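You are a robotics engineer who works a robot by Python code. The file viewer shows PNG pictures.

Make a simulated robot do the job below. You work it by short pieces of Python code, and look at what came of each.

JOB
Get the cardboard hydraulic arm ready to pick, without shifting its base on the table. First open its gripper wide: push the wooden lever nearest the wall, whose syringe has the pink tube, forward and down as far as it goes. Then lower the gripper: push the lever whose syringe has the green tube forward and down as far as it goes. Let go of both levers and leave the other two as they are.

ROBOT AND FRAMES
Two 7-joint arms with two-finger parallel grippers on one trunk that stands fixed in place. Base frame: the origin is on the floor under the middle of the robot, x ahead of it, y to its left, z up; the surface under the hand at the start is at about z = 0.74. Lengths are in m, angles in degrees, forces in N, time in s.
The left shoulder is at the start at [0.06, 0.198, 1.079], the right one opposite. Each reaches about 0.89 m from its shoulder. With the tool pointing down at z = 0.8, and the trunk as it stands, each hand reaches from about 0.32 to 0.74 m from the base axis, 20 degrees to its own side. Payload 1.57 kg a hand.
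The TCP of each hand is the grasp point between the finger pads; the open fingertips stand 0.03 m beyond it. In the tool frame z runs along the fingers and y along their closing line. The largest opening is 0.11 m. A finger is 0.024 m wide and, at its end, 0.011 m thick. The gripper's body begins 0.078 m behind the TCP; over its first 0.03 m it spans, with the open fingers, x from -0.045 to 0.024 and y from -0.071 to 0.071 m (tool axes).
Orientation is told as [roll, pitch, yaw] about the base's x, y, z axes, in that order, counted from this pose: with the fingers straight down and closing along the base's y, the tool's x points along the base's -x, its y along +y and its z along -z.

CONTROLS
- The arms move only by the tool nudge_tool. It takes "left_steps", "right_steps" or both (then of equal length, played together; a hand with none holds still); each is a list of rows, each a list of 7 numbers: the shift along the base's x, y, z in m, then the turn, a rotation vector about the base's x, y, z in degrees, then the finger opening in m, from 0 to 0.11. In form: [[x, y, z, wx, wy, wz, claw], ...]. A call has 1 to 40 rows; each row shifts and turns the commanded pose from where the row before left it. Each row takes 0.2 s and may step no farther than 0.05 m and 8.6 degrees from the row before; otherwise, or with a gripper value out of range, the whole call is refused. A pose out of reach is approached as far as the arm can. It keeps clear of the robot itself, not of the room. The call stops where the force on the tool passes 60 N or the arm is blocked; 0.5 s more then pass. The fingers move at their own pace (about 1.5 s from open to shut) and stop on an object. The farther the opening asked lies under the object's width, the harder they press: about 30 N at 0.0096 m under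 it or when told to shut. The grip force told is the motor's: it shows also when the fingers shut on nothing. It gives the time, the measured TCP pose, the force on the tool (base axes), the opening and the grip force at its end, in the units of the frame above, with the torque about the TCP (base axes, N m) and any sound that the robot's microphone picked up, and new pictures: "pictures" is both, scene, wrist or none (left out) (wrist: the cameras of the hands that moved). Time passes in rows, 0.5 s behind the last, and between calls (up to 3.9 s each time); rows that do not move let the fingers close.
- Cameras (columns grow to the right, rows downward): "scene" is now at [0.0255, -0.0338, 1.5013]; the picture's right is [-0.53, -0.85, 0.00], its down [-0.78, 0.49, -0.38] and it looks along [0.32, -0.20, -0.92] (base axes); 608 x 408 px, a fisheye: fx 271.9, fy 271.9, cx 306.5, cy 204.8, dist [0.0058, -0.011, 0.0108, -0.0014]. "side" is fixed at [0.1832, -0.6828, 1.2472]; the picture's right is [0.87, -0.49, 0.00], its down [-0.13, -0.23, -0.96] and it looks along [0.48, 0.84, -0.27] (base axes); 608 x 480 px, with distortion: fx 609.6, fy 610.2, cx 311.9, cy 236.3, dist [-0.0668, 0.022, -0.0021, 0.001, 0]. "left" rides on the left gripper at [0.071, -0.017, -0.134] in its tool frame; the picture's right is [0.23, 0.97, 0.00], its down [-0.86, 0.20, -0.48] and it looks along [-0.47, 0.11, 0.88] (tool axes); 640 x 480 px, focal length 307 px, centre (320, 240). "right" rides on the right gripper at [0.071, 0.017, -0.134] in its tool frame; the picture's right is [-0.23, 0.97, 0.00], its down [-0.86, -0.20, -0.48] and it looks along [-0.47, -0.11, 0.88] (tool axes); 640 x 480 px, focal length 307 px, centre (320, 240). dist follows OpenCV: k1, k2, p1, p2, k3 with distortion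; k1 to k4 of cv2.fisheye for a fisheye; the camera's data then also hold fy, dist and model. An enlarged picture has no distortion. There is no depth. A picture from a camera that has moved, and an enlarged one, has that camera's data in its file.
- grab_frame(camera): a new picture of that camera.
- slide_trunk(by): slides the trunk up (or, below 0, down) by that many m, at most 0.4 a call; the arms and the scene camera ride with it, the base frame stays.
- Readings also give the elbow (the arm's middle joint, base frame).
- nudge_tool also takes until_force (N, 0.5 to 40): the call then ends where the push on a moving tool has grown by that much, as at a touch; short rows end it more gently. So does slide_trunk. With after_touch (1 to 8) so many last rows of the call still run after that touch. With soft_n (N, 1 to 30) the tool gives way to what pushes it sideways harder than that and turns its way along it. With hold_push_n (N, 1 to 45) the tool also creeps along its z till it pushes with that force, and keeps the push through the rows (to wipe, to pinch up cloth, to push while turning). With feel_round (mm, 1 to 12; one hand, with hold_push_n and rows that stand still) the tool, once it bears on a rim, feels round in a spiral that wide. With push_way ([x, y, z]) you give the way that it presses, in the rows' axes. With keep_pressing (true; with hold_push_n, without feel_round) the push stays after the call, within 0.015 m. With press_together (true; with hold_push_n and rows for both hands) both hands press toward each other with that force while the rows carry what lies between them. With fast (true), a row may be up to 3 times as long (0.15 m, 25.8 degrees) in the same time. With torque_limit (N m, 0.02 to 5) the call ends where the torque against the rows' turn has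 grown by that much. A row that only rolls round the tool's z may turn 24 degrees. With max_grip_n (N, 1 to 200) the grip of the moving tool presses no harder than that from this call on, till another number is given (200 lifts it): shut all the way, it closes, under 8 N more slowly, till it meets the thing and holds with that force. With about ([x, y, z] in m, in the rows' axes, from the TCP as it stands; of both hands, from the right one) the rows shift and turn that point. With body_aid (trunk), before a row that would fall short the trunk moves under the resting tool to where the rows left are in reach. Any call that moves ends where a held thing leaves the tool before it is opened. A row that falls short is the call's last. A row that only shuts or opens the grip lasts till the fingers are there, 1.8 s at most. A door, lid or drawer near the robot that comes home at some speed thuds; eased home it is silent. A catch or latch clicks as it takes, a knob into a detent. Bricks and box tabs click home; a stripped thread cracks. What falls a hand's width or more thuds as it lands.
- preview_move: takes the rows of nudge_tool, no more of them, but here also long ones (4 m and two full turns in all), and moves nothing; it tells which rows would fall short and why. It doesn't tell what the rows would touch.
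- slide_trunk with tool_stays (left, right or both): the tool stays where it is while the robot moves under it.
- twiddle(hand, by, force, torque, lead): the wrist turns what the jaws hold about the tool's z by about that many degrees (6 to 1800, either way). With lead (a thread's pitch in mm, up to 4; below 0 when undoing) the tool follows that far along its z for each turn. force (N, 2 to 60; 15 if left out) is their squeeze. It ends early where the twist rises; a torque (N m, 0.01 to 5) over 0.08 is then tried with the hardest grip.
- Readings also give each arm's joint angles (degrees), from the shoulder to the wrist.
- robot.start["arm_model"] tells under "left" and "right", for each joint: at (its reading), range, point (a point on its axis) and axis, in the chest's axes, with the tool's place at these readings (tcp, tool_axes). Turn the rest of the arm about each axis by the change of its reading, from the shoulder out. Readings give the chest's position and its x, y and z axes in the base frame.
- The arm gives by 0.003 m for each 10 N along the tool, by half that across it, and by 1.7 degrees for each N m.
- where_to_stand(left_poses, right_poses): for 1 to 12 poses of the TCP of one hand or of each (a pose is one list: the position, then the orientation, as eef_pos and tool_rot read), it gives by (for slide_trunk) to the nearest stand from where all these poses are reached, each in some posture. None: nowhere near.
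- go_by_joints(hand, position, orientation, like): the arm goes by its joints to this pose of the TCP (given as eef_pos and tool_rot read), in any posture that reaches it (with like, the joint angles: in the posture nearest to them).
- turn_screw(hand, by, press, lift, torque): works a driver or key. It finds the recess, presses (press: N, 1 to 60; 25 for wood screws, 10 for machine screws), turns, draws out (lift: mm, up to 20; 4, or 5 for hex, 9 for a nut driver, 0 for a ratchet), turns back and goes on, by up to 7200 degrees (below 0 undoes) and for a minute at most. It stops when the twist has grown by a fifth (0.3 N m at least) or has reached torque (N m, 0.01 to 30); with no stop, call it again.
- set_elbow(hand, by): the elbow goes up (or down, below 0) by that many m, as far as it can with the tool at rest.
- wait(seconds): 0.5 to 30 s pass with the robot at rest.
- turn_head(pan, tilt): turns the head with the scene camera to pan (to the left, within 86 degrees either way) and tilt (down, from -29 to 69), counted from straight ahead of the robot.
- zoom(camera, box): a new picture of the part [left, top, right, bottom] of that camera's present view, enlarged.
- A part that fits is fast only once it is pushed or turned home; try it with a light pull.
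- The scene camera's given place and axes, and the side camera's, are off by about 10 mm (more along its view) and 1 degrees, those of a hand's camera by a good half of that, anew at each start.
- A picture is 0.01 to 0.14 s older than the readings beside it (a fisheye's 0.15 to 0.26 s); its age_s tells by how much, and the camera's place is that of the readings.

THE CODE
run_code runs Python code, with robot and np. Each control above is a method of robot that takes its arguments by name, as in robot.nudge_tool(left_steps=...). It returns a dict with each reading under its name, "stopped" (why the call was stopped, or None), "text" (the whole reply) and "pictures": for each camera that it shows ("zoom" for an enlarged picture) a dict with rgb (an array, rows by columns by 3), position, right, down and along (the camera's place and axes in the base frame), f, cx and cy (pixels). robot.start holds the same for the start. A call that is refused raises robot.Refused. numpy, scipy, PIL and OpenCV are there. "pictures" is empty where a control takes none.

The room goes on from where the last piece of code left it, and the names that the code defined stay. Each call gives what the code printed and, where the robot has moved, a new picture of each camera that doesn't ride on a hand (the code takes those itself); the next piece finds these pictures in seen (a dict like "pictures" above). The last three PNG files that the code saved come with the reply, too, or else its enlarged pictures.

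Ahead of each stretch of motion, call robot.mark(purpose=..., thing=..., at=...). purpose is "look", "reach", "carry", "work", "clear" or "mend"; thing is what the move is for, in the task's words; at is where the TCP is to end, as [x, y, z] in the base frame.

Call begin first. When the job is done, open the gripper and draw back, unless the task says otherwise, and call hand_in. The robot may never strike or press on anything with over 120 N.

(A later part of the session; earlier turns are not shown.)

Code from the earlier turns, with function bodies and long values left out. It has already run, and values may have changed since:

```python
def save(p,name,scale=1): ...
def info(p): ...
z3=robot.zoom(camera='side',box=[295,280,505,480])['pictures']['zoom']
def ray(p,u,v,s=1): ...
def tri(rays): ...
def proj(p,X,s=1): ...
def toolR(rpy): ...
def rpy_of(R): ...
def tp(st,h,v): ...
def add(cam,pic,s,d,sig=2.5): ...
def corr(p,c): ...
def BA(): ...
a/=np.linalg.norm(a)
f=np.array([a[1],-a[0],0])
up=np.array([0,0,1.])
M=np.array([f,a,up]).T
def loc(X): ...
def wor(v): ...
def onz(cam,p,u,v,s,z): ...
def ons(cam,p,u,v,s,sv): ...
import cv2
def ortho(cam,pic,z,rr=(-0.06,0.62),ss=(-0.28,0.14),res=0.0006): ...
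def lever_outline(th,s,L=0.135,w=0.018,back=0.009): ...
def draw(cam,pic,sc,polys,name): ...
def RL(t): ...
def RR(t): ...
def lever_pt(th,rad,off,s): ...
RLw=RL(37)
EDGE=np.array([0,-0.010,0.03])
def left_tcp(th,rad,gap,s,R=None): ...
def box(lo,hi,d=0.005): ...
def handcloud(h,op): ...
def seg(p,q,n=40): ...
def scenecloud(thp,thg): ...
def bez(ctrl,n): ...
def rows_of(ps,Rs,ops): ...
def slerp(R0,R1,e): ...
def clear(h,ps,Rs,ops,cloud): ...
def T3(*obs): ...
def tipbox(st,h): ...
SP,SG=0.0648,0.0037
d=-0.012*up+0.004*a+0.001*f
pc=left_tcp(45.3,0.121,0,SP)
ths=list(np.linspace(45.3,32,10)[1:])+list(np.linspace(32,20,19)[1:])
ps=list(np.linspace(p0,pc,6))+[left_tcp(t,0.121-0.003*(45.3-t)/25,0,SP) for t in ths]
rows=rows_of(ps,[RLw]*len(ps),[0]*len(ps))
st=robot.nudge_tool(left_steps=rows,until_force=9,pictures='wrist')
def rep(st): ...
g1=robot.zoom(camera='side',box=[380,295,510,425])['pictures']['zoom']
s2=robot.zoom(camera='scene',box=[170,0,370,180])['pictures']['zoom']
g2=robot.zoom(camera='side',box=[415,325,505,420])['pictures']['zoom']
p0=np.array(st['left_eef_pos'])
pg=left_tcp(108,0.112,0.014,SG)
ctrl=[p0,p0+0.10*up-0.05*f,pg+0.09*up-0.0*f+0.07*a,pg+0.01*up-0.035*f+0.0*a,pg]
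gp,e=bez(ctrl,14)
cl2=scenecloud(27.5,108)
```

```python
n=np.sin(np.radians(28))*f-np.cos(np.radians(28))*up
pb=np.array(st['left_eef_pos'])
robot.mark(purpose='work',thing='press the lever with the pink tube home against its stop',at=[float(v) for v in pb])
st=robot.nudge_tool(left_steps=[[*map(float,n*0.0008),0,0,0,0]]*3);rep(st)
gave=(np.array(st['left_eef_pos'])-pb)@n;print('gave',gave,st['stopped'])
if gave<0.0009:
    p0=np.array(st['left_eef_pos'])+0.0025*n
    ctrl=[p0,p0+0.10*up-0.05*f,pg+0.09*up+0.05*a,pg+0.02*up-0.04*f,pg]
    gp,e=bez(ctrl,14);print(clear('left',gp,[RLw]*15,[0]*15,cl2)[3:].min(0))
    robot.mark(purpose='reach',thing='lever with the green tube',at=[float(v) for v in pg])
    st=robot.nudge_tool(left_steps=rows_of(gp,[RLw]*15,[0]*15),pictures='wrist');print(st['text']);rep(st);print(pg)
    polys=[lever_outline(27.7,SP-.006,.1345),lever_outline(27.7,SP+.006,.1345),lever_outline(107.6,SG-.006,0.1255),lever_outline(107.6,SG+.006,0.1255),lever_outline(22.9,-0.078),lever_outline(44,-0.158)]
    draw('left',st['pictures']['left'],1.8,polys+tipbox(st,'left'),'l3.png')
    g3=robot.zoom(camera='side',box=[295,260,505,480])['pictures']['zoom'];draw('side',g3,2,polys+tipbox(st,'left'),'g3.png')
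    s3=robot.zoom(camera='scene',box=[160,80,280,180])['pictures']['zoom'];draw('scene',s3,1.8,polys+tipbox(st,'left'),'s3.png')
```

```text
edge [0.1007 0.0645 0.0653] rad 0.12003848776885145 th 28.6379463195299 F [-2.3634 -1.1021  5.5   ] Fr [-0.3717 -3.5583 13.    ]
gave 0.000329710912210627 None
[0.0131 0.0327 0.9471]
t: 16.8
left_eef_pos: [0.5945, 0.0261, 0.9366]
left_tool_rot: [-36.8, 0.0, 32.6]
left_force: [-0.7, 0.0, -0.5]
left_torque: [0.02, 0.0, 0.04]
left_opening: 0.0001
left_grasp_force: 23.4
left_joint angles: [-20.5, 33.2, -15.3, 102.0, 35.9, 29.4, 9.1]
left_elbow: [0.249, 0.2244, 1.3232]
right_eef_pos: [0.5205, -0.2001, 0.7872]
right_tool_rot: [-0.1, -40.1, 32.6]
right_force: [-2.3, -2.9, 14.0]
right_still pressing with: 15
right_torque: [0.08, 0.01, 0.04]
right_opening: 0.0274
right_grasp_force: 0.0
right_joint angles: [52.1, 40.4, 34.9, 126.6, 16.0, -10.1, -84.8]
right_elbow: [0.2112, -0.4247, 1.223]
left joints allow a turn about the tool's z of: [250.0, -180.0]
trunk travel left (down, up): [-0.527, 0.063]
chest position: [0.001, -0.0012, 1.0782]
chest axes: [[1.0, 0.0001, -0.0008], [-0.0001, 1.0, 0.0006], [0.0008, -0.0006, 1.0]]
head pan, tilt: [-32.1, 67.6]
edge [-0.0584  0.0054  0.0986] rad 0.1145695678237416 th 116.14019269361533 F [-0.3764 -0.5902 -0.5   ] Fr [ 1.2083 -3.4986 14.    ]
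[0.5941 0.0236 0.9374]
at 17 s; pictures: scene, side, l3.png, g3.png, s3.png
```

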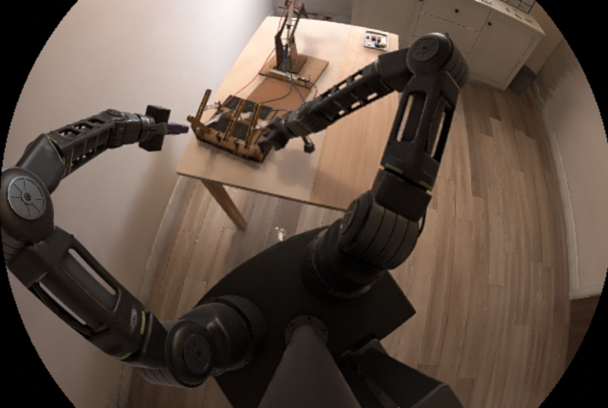

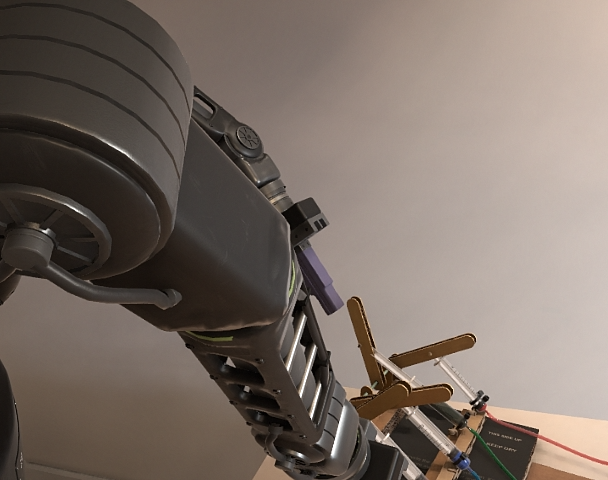

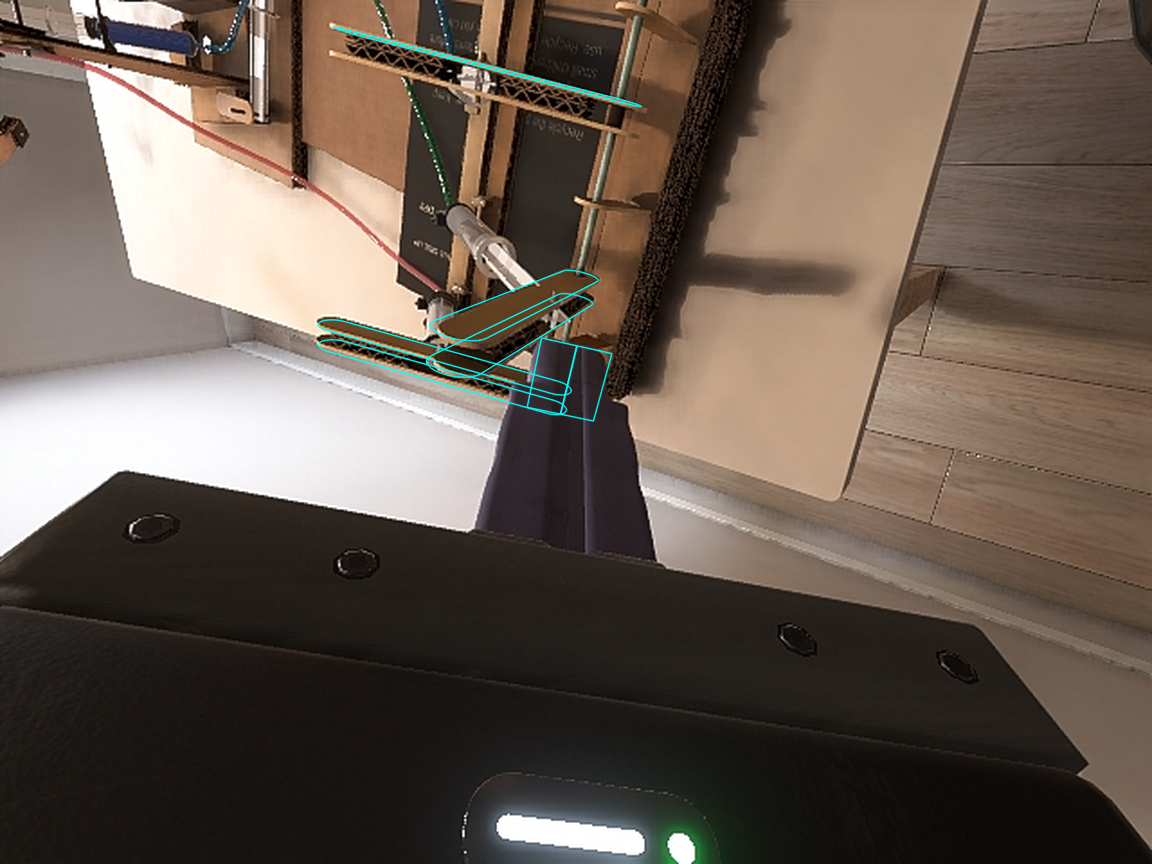

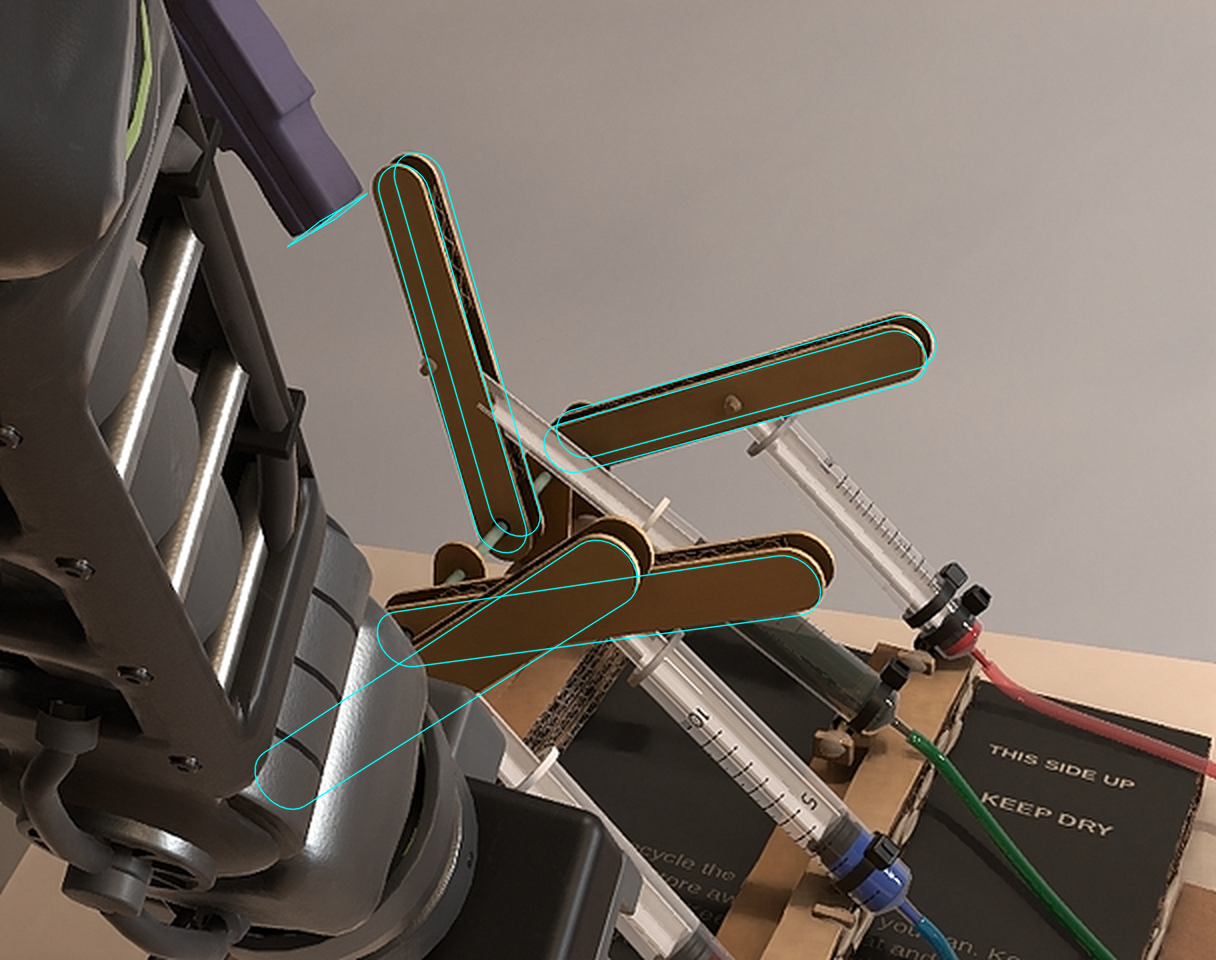

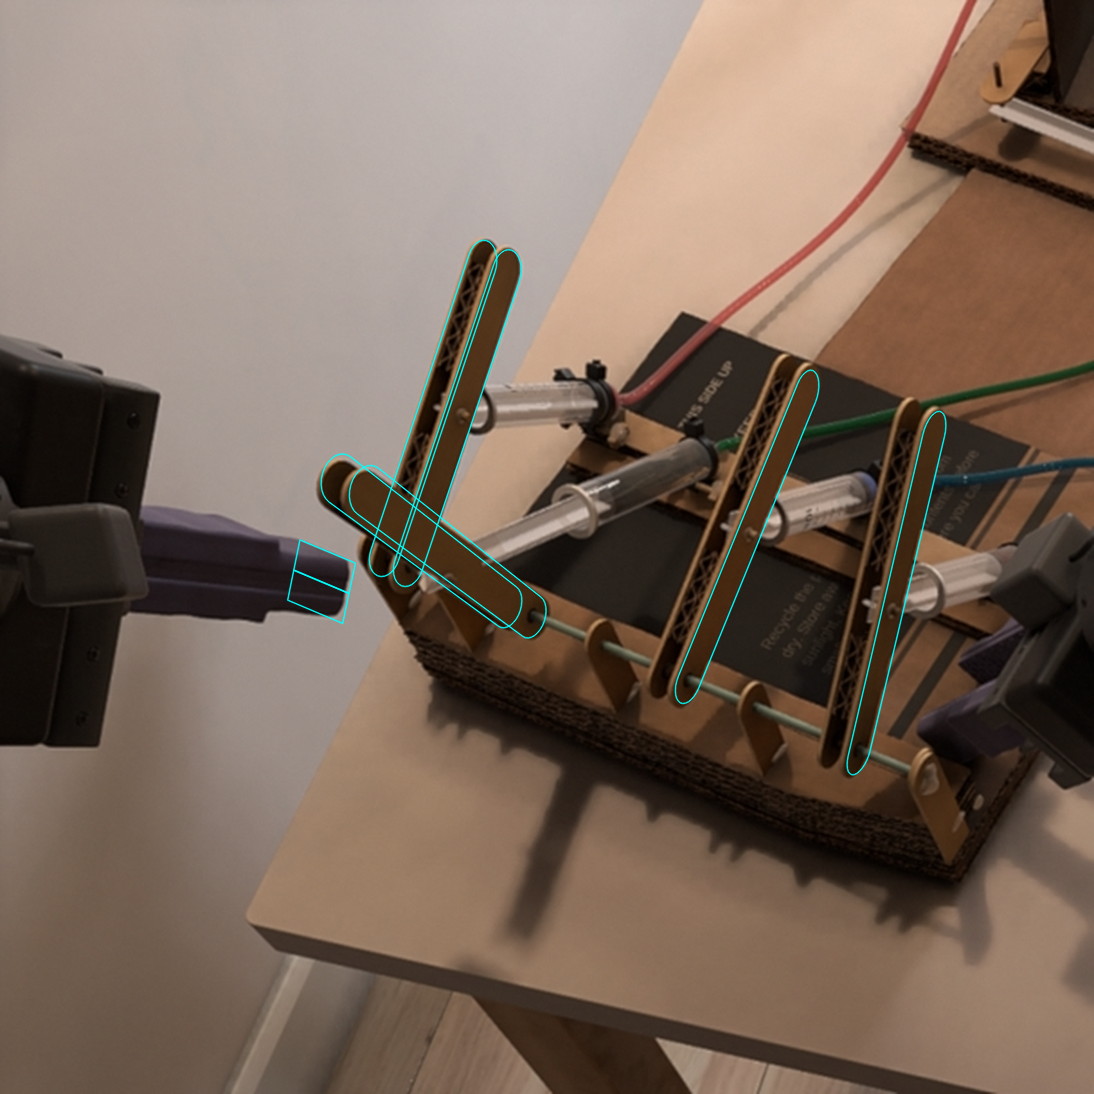

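```python
def patch_shift(A,B,bx):
    x0,y0,x1,y1=bx
    ga=cv2.cvtColor(np.asarray(A['rgb']).astype(np.uint8),cv2.COLOR_RGB2GRAY);gb=cv2.cvtColor(np.asarray(B['rgb']).astype(np.uint8),cv2.COLOR_RGB2GRAY)
    m=cv2.matchTemplate(gb,ga[y0:y1,x0:x1],cv2.TM_CCOEFF_NORMED);_,v,_,l=cv2.minMaxLoc(m)
    return l[0]-x0,l[1]-y0,round(v,3)
def base_shift():
    q=robot.zoom(camera='side',box=[295,280,505,480])['pictures']['zoom']
    return patch_shift(z3,q,(500,355,595,420)),q
print('base',base_shift()[0])
p0=np.array(st['left_eef_pos'])
rad=lambda t:0.114-0.006*min(1,(108-t)/50)
ps=list(np.linspace(p0,left_tcp(108,rad(108),0,SG),5))+[left_tcp(t,rad(t),0,SG) for t in(106,104)]
robot.mark(purpose='work',thing='push the lever with the green tube forward and down to its stop',at=[float(v) for v in left_tcp(30,0.108,0,SG)])
st=robot.nudge_tool(left_steps=rows_of(ps,[RLw]*len(ps),[0]*len(ps)),until_force=8);print(st['stopped']);rep(st)
bs,q=base_shift();print('base',bs)
if st['stopped'] is None and max(abs(bs[0]),abs(bs[1]))<=1:
    ths=list(np.linspace(104,44,27))
    ps=[left_tcp(t,rad(t),0,SG) for t in ths]
    st=robot.nudge_tool(left_steps=rows_of(ps,[RLw]*len(ps),[0]*len(ps)),until_force=6);print(st['text']);rep(st)
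    bs,q=base_shift();print('base',bs)
    if st['stopped'] is None and max(abs(bs[0]),abs(bs[1]))<=2:
        ps=[left_tcp(t,rad(t),0,SG) for t in np.linspace(44,16,33)]
        st=robot.nudge_tool(left_steps=rows_of(ps,[RLw]*len(ps),[0]*len(ps)),until_force=7);print(st['text']);rep(st)
        bs,q=base_shift();print('base',bs)
save(q,'g4.png',2)
save(robot.grab_frame(camera='left')['pictures']['left'],'l4.png',1.8)
s4=robot.zoom(camera='scene',box=[170,0,370,180])['pictures']['zoom'];save(s4,'s4.png',1.8)
```

```text
base (0, 0, 0.982)
None
edge [-0.0357  0.0029  0.1082] rad 0.1139641679569885 th 103.73445381467141 F [-1.4798  0.4693  0.    ] Fr [ 0.1733 -3.0757 12.6   ]
base (0, 0, 0.953)
t: 22.1
left_eef_pos: [0.6357, -0.0449, 0.9473]
left_tool_rot: [-36.8, 0.0, 32.6]
left_force: [0.2, -0.2, -1.0]
left_torque: [-0.01, -0.04, -0.02]
left_opening: 0.0001
left_grasp_force: 22.9
left_joint angles: [-27.2, 43.3, -17.1, 87.5, 33.4, 32.6, 20.4]
left_elbow: [0.276, 0.1742, 1.3003]
right_eef_pos: [0.5206, -0.2001, 0.7871]
right_tool_rot: [-0.1, -40.2, 32.6]
right_force: [-2.8, -2.2, 16.1]
right_still pressing with: 15
right_torque: [0.06, -0.03, 0.01]
right_opening: 0.0274
right_grasp_force: 0.1
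right_joint angles: [52.2, 40.5, 35.0, 126.6, 15.9, -10.2, -84.7]
right_elbow: [0.2112, -0.4247, 1.223]
left joints allow a turn about the tool's z of: [250.0, -170.0]
trunk travel left (down, up): [-0.527, 0.063]
chest position: [0.0009, -0.0014, 1.0781]
chest axes: [[1.0, -0.0003, -0.0007], [0.0003, 1.0, 0.0007], [0.0007, -0.0007, 1.0]]
head pan, tilt: [-32.1, 67.6]
stopped in row 15 (left hand): the force on the tool changed by as much as was asked; the commanded pose now lies on the row's line, as far along as the tool got
edge [0.0236 0.002  0.1093] rad 0.11179133109877637 th 73.18633675151715 F [ 0.2762  0.0611 -1.    ] Fr [ 0.3493 -3.5437 16.1   ]
base (0, 0, 0.891)
at 22 s; pictures: scene, side, g4.png, l4.png, s4.png
```

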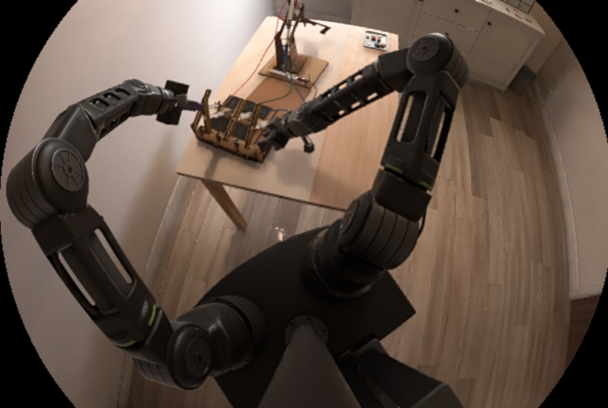

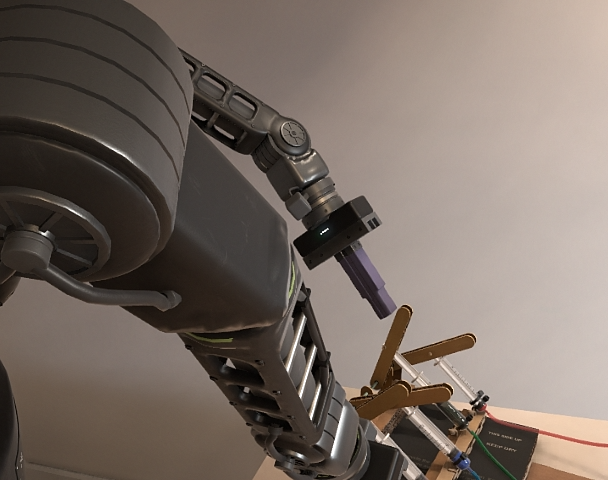

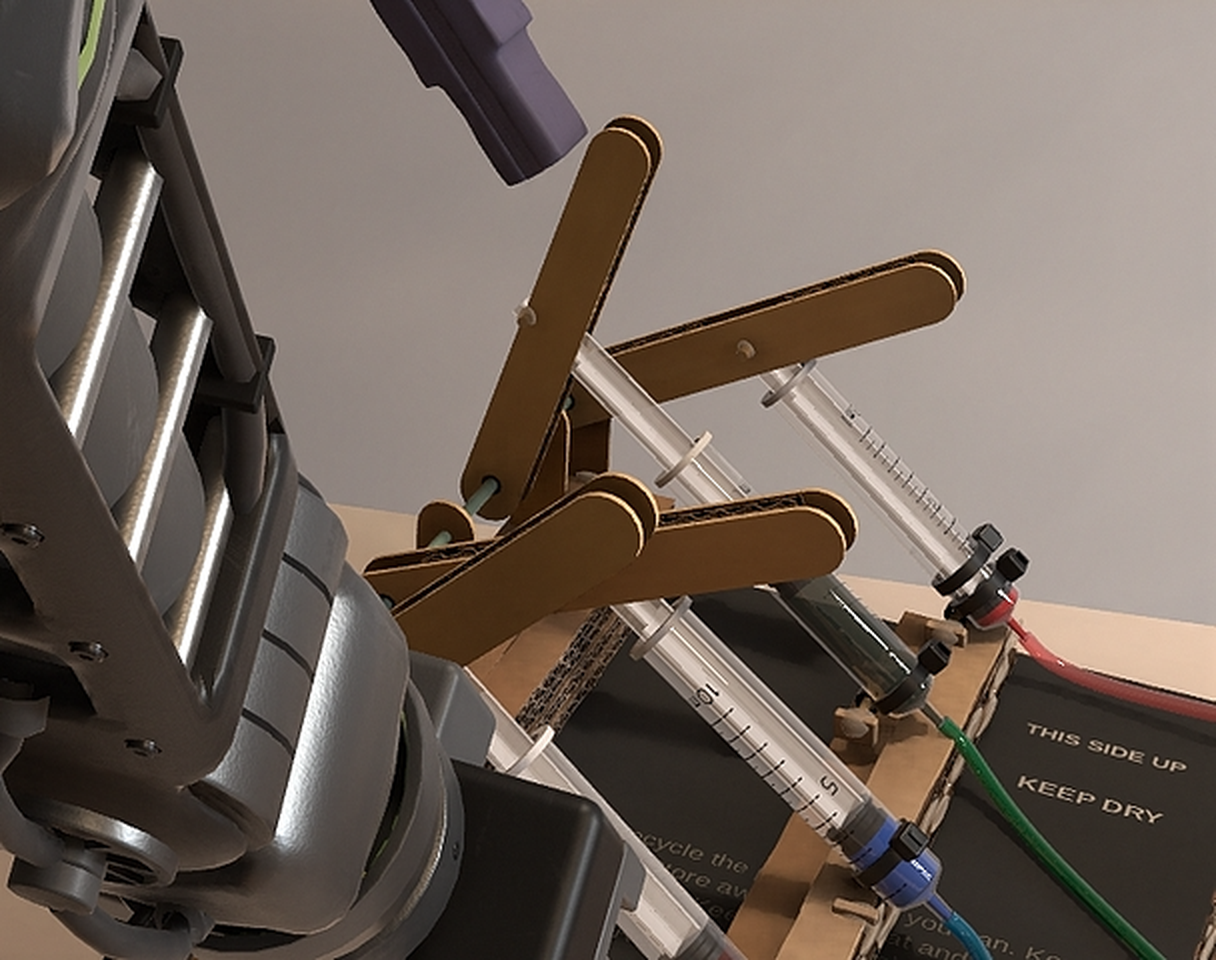

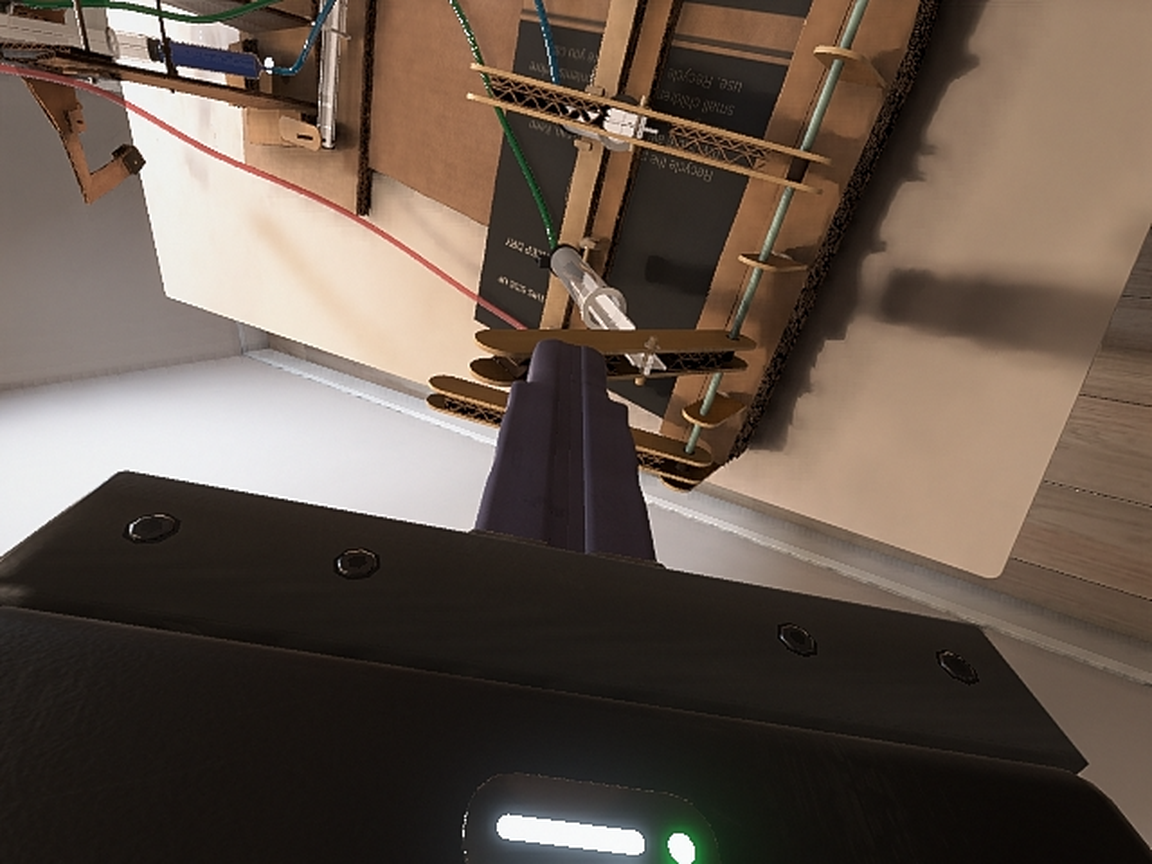

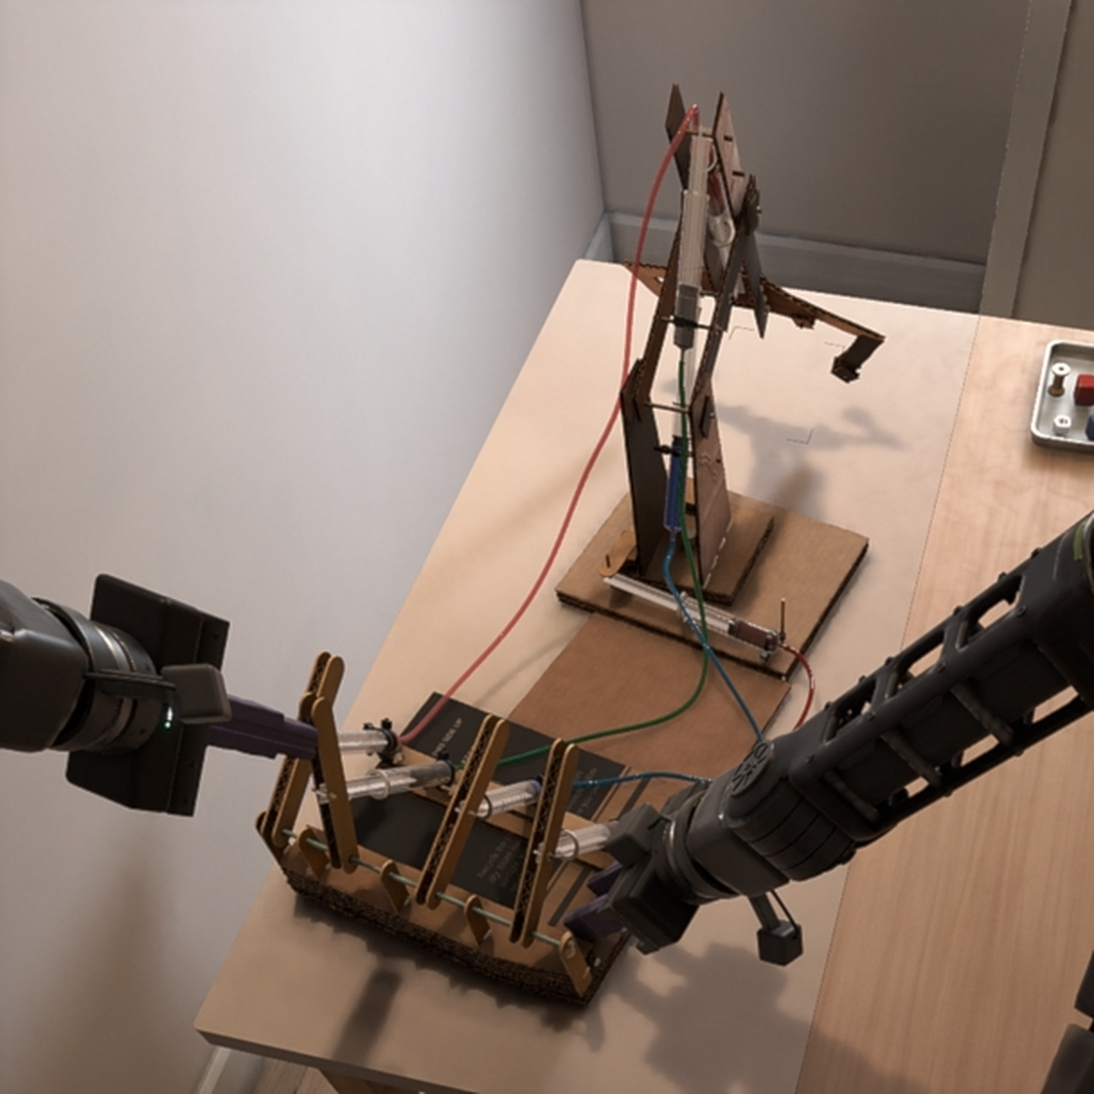

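```python
for uv in [(630,129),(951,280)]:
    v=loc(ons('side',q,*uv,2,SG-.006 if uv[0]<800 else SP-.006));print(v,np.degrees(np.arctan2(v[2],v[0])))
v=loc(ons('side',q,523,319,2,-.0054));print(v,np.degrees(np.arctan2(v[2],v[0])))
v=loc(ons('side',z3,325,249,1.6,-.0054));print(v,np.degrees(np.arctan2(v[2],v[0])))
print(ths[14],ths[15])
s5=robot.zoom(camera='scene',box=[250,0,345,90])['pictures']['zoom'];save(s5,'s5.png',1.8)
```

```text
[ 0.0402 -0.0023  0.1208] 71.5802527394572
[0.1178 0.0588 0.0655] 29.05872497195187
[ 0.0107 -0.0054  0.0576] 79.44912623066038
[-0.0261 -0.0054  0.052 ] 116.65011421814688
71.6923076923077 69.38461538461539
at 22 s; pictures: s5.png
```

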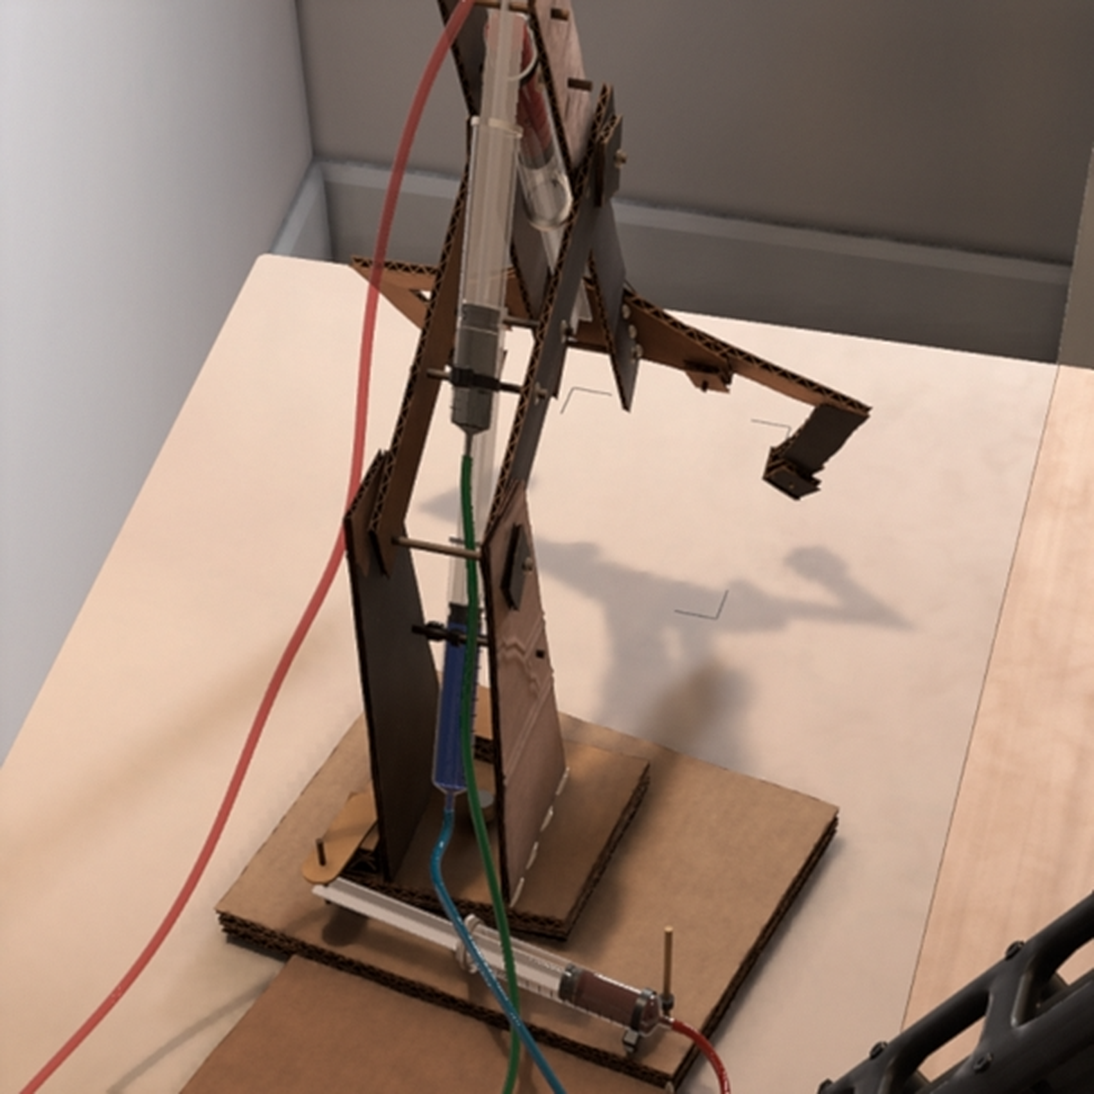

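```python
gq=robot.zoom(camera='side',box=[380,295,510,425])['pictures']['zoom'];print('pink tip shift',patch_shift(g1,gq,(372,125,430,205)))
p0=np.array(st['left_eef_pos'])
ths=np.r_[np.linspace(72.3,68.3,6),np.linspace(68.3,28,35)[1:]]
rad2=lambda t:0.1114-0.002*(73-t)/45
ps=[p0]+[left_tcp(t,rad2(t),0,0.002+min(1,i/3)*0.0012) for i,t in enumerate(ths)]
robot.mark(purpose='work',thing='push the lever with the green tube forward and down to its stop',at=[float(v) for v in ps[-1]])
st=robot.nudge_tool(left_steps=rows_of(ps,[RLw]*len(ps),[0]*len(ps)),until_force=9);print(st['text']);rep(st)
bs,q=base_shift();print('base',bs)
save(q,'g4.png',2)
save(robot.grab_frame(camera='left')['pictures']['left'],'l4.png',1.8)
s4=robot.zoom(camera='scene',box=[170,0,370,180])['pictures']['zoom'];save(s4,'s4.png',1.8)
```

```text
pink tip shift (0, 0, 0.979)
t: 25.9
left_eef_pos: [0.6502, -0.0644, 0.9385]
left_tool_rot: [-36.9, -0.1, 32.6]
left_force: [-0.3, 2.6, 2.5]
left_torque: [-0.02, -0.04, 0.0]
left_opening: 0.0001
left_grasp_force: 23.3
left_joint angles: [-27.7, 47.9, -16.9, 82.2, 33.3, 33.0, 22.4]
left_elbow: [0.2839, 0.1602, 1.283]
right_eef_pos: [0.5204, -0.1998, 0.7878]
right_tool_rot: [-0.1, -40.4, 32.6]
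right_force: [-2.1, -0.7, 15.7]
right_still pressing with: 15
right_torque: [0.07, -0.06, -0.07]
right_opening: 0.0274
right_grasp_force: 0.0
right_joint angles: [52.2, 40.6, 35.0, 126.6, 15.8, -10.4, -84.6]
right_elbow: [0.2099, -0.4258, 1.2246]
left joints allow a turn about the tool's z of: [250.0, -170.0]
trunk travel left (down, up): [-0.527, 0.063]
chest position: [0.0009, -0.0012, 1.0782]
chest axes: [[1.0, -0.0001, -0.0006], [0.0001, 1.0, 0.0005], [0.0006, -0.0005, 1.0]]
head pan, tilt: [-32.1, 67.6]
stopped in row 17 (left hand): the force on the tool changed by as much as was asked; the commanded pose now lies on the row's line, as far along as the tool got
edge [0.0479 0.0038 0.1005] rad 0.11133755128830719 th 59.88979751621856 F [-2.3534  1.1451  2.5   ] Fr [-0.539 -2.147 15.7  ]
base (2, 0, 0.888)
at 26 s; pictures: scene, side, g4.png, l4.png, s4.png
```

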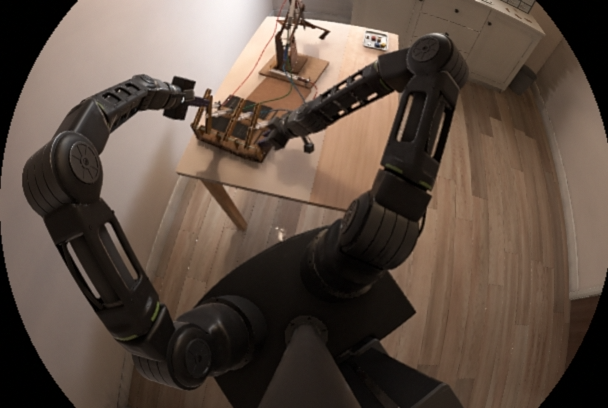

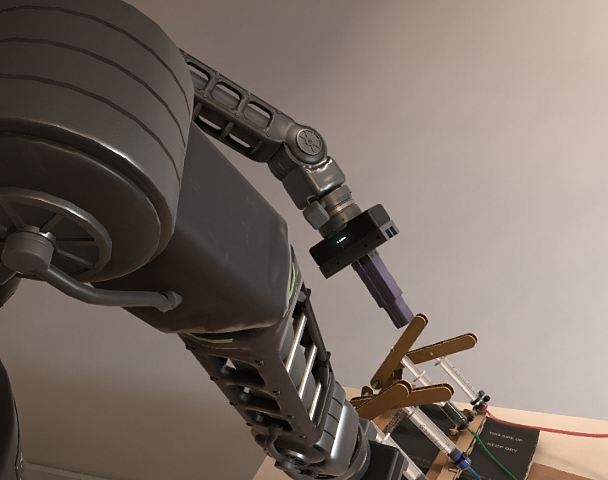

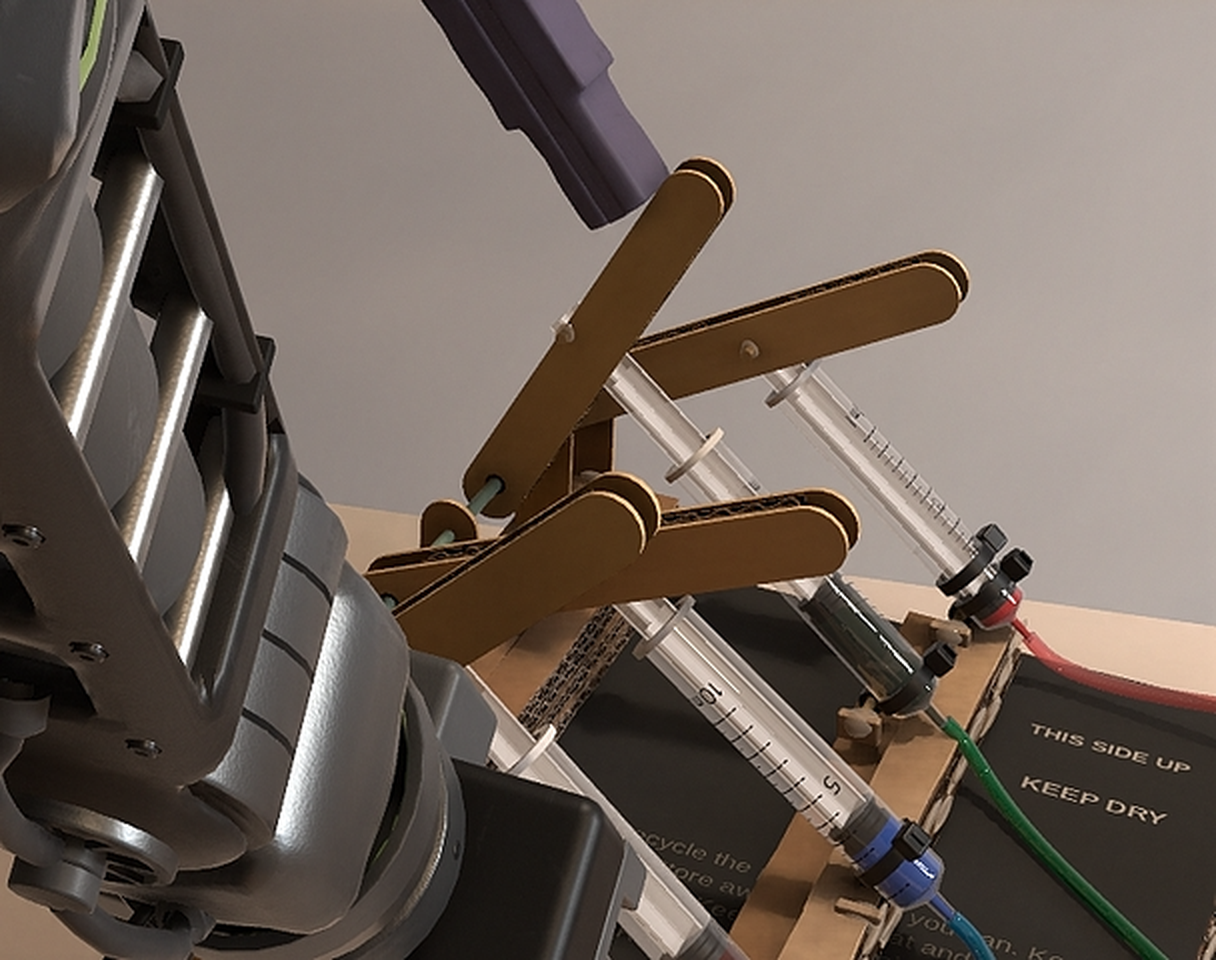

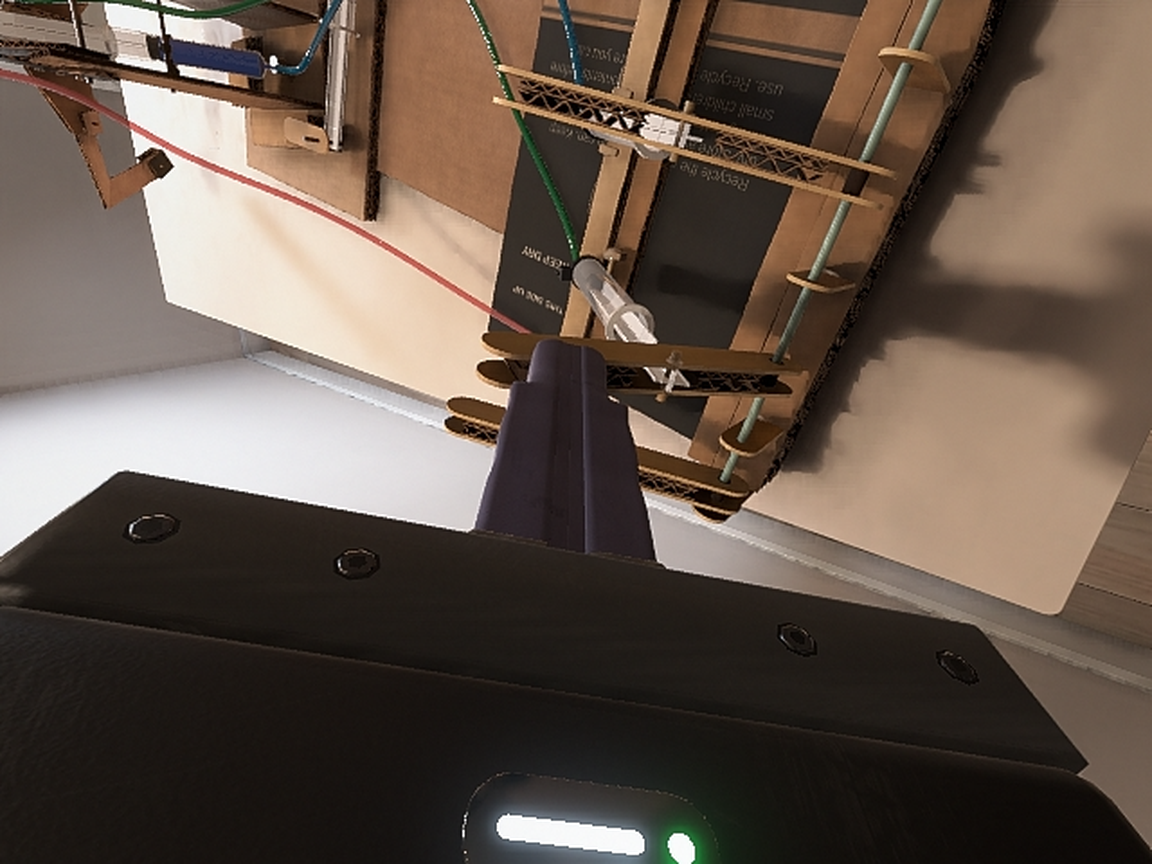

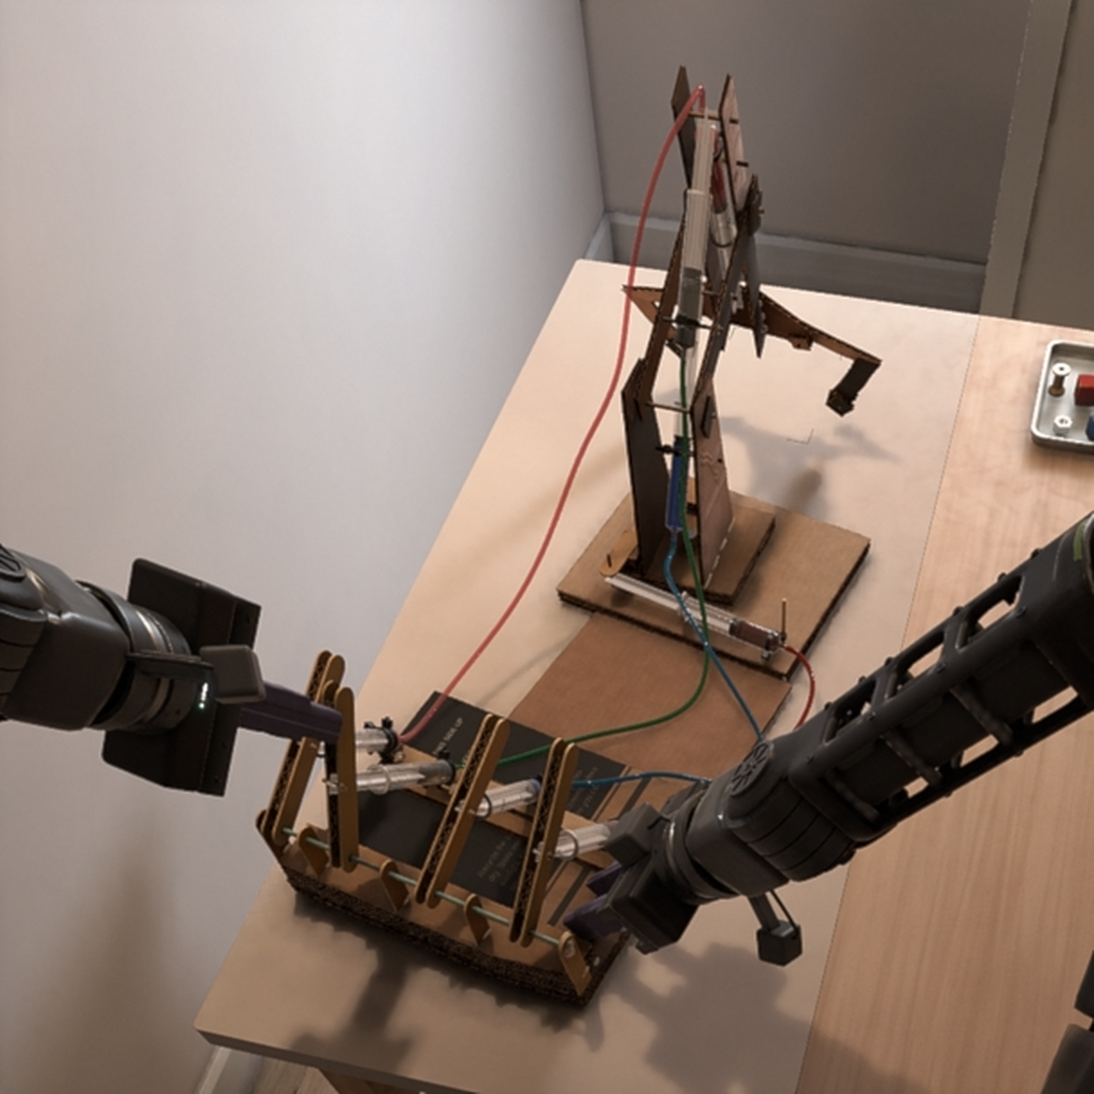

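```python
s6=robot.zoom(camera='scene',box=[250,0,345,90])['pictures']['zoom'];save(s6,'s6.png',1.8)
save(robot.zoom(camera='left',box=[0,0,220,160])['pictures']['zoom'],'l6.png',1.8)
R3=robot.grab_frame(camera='right')['pictures']['right'];save(R3,'r6.png',1.8)
print(patch_shift(s5,s6,(380,420,480,480)),patch_shift(s5,s6,(125,125,165,165)))
q60=q
for uv,s in [((708,178),SG-.006),((563,336),-.0054),((493,486),SG-.006)]:
    v=loc(ons('side',q,*uv,2,s));print(v,np.degrees(np.arctan2(v[2],v[0])))
```

```text
(2, 0, 0.993) (0, 0, 0.998)
[ 0.0632 -0.0023  0.1104] 60.20769426349076
[ 0.0231 -0.0054  0.0549] 67.203960370812
[ 0.0011 -0.0023 -0.0002] -12.082280452524063
at 26 s; pictures: s6.png, l6.png, r6.png
```

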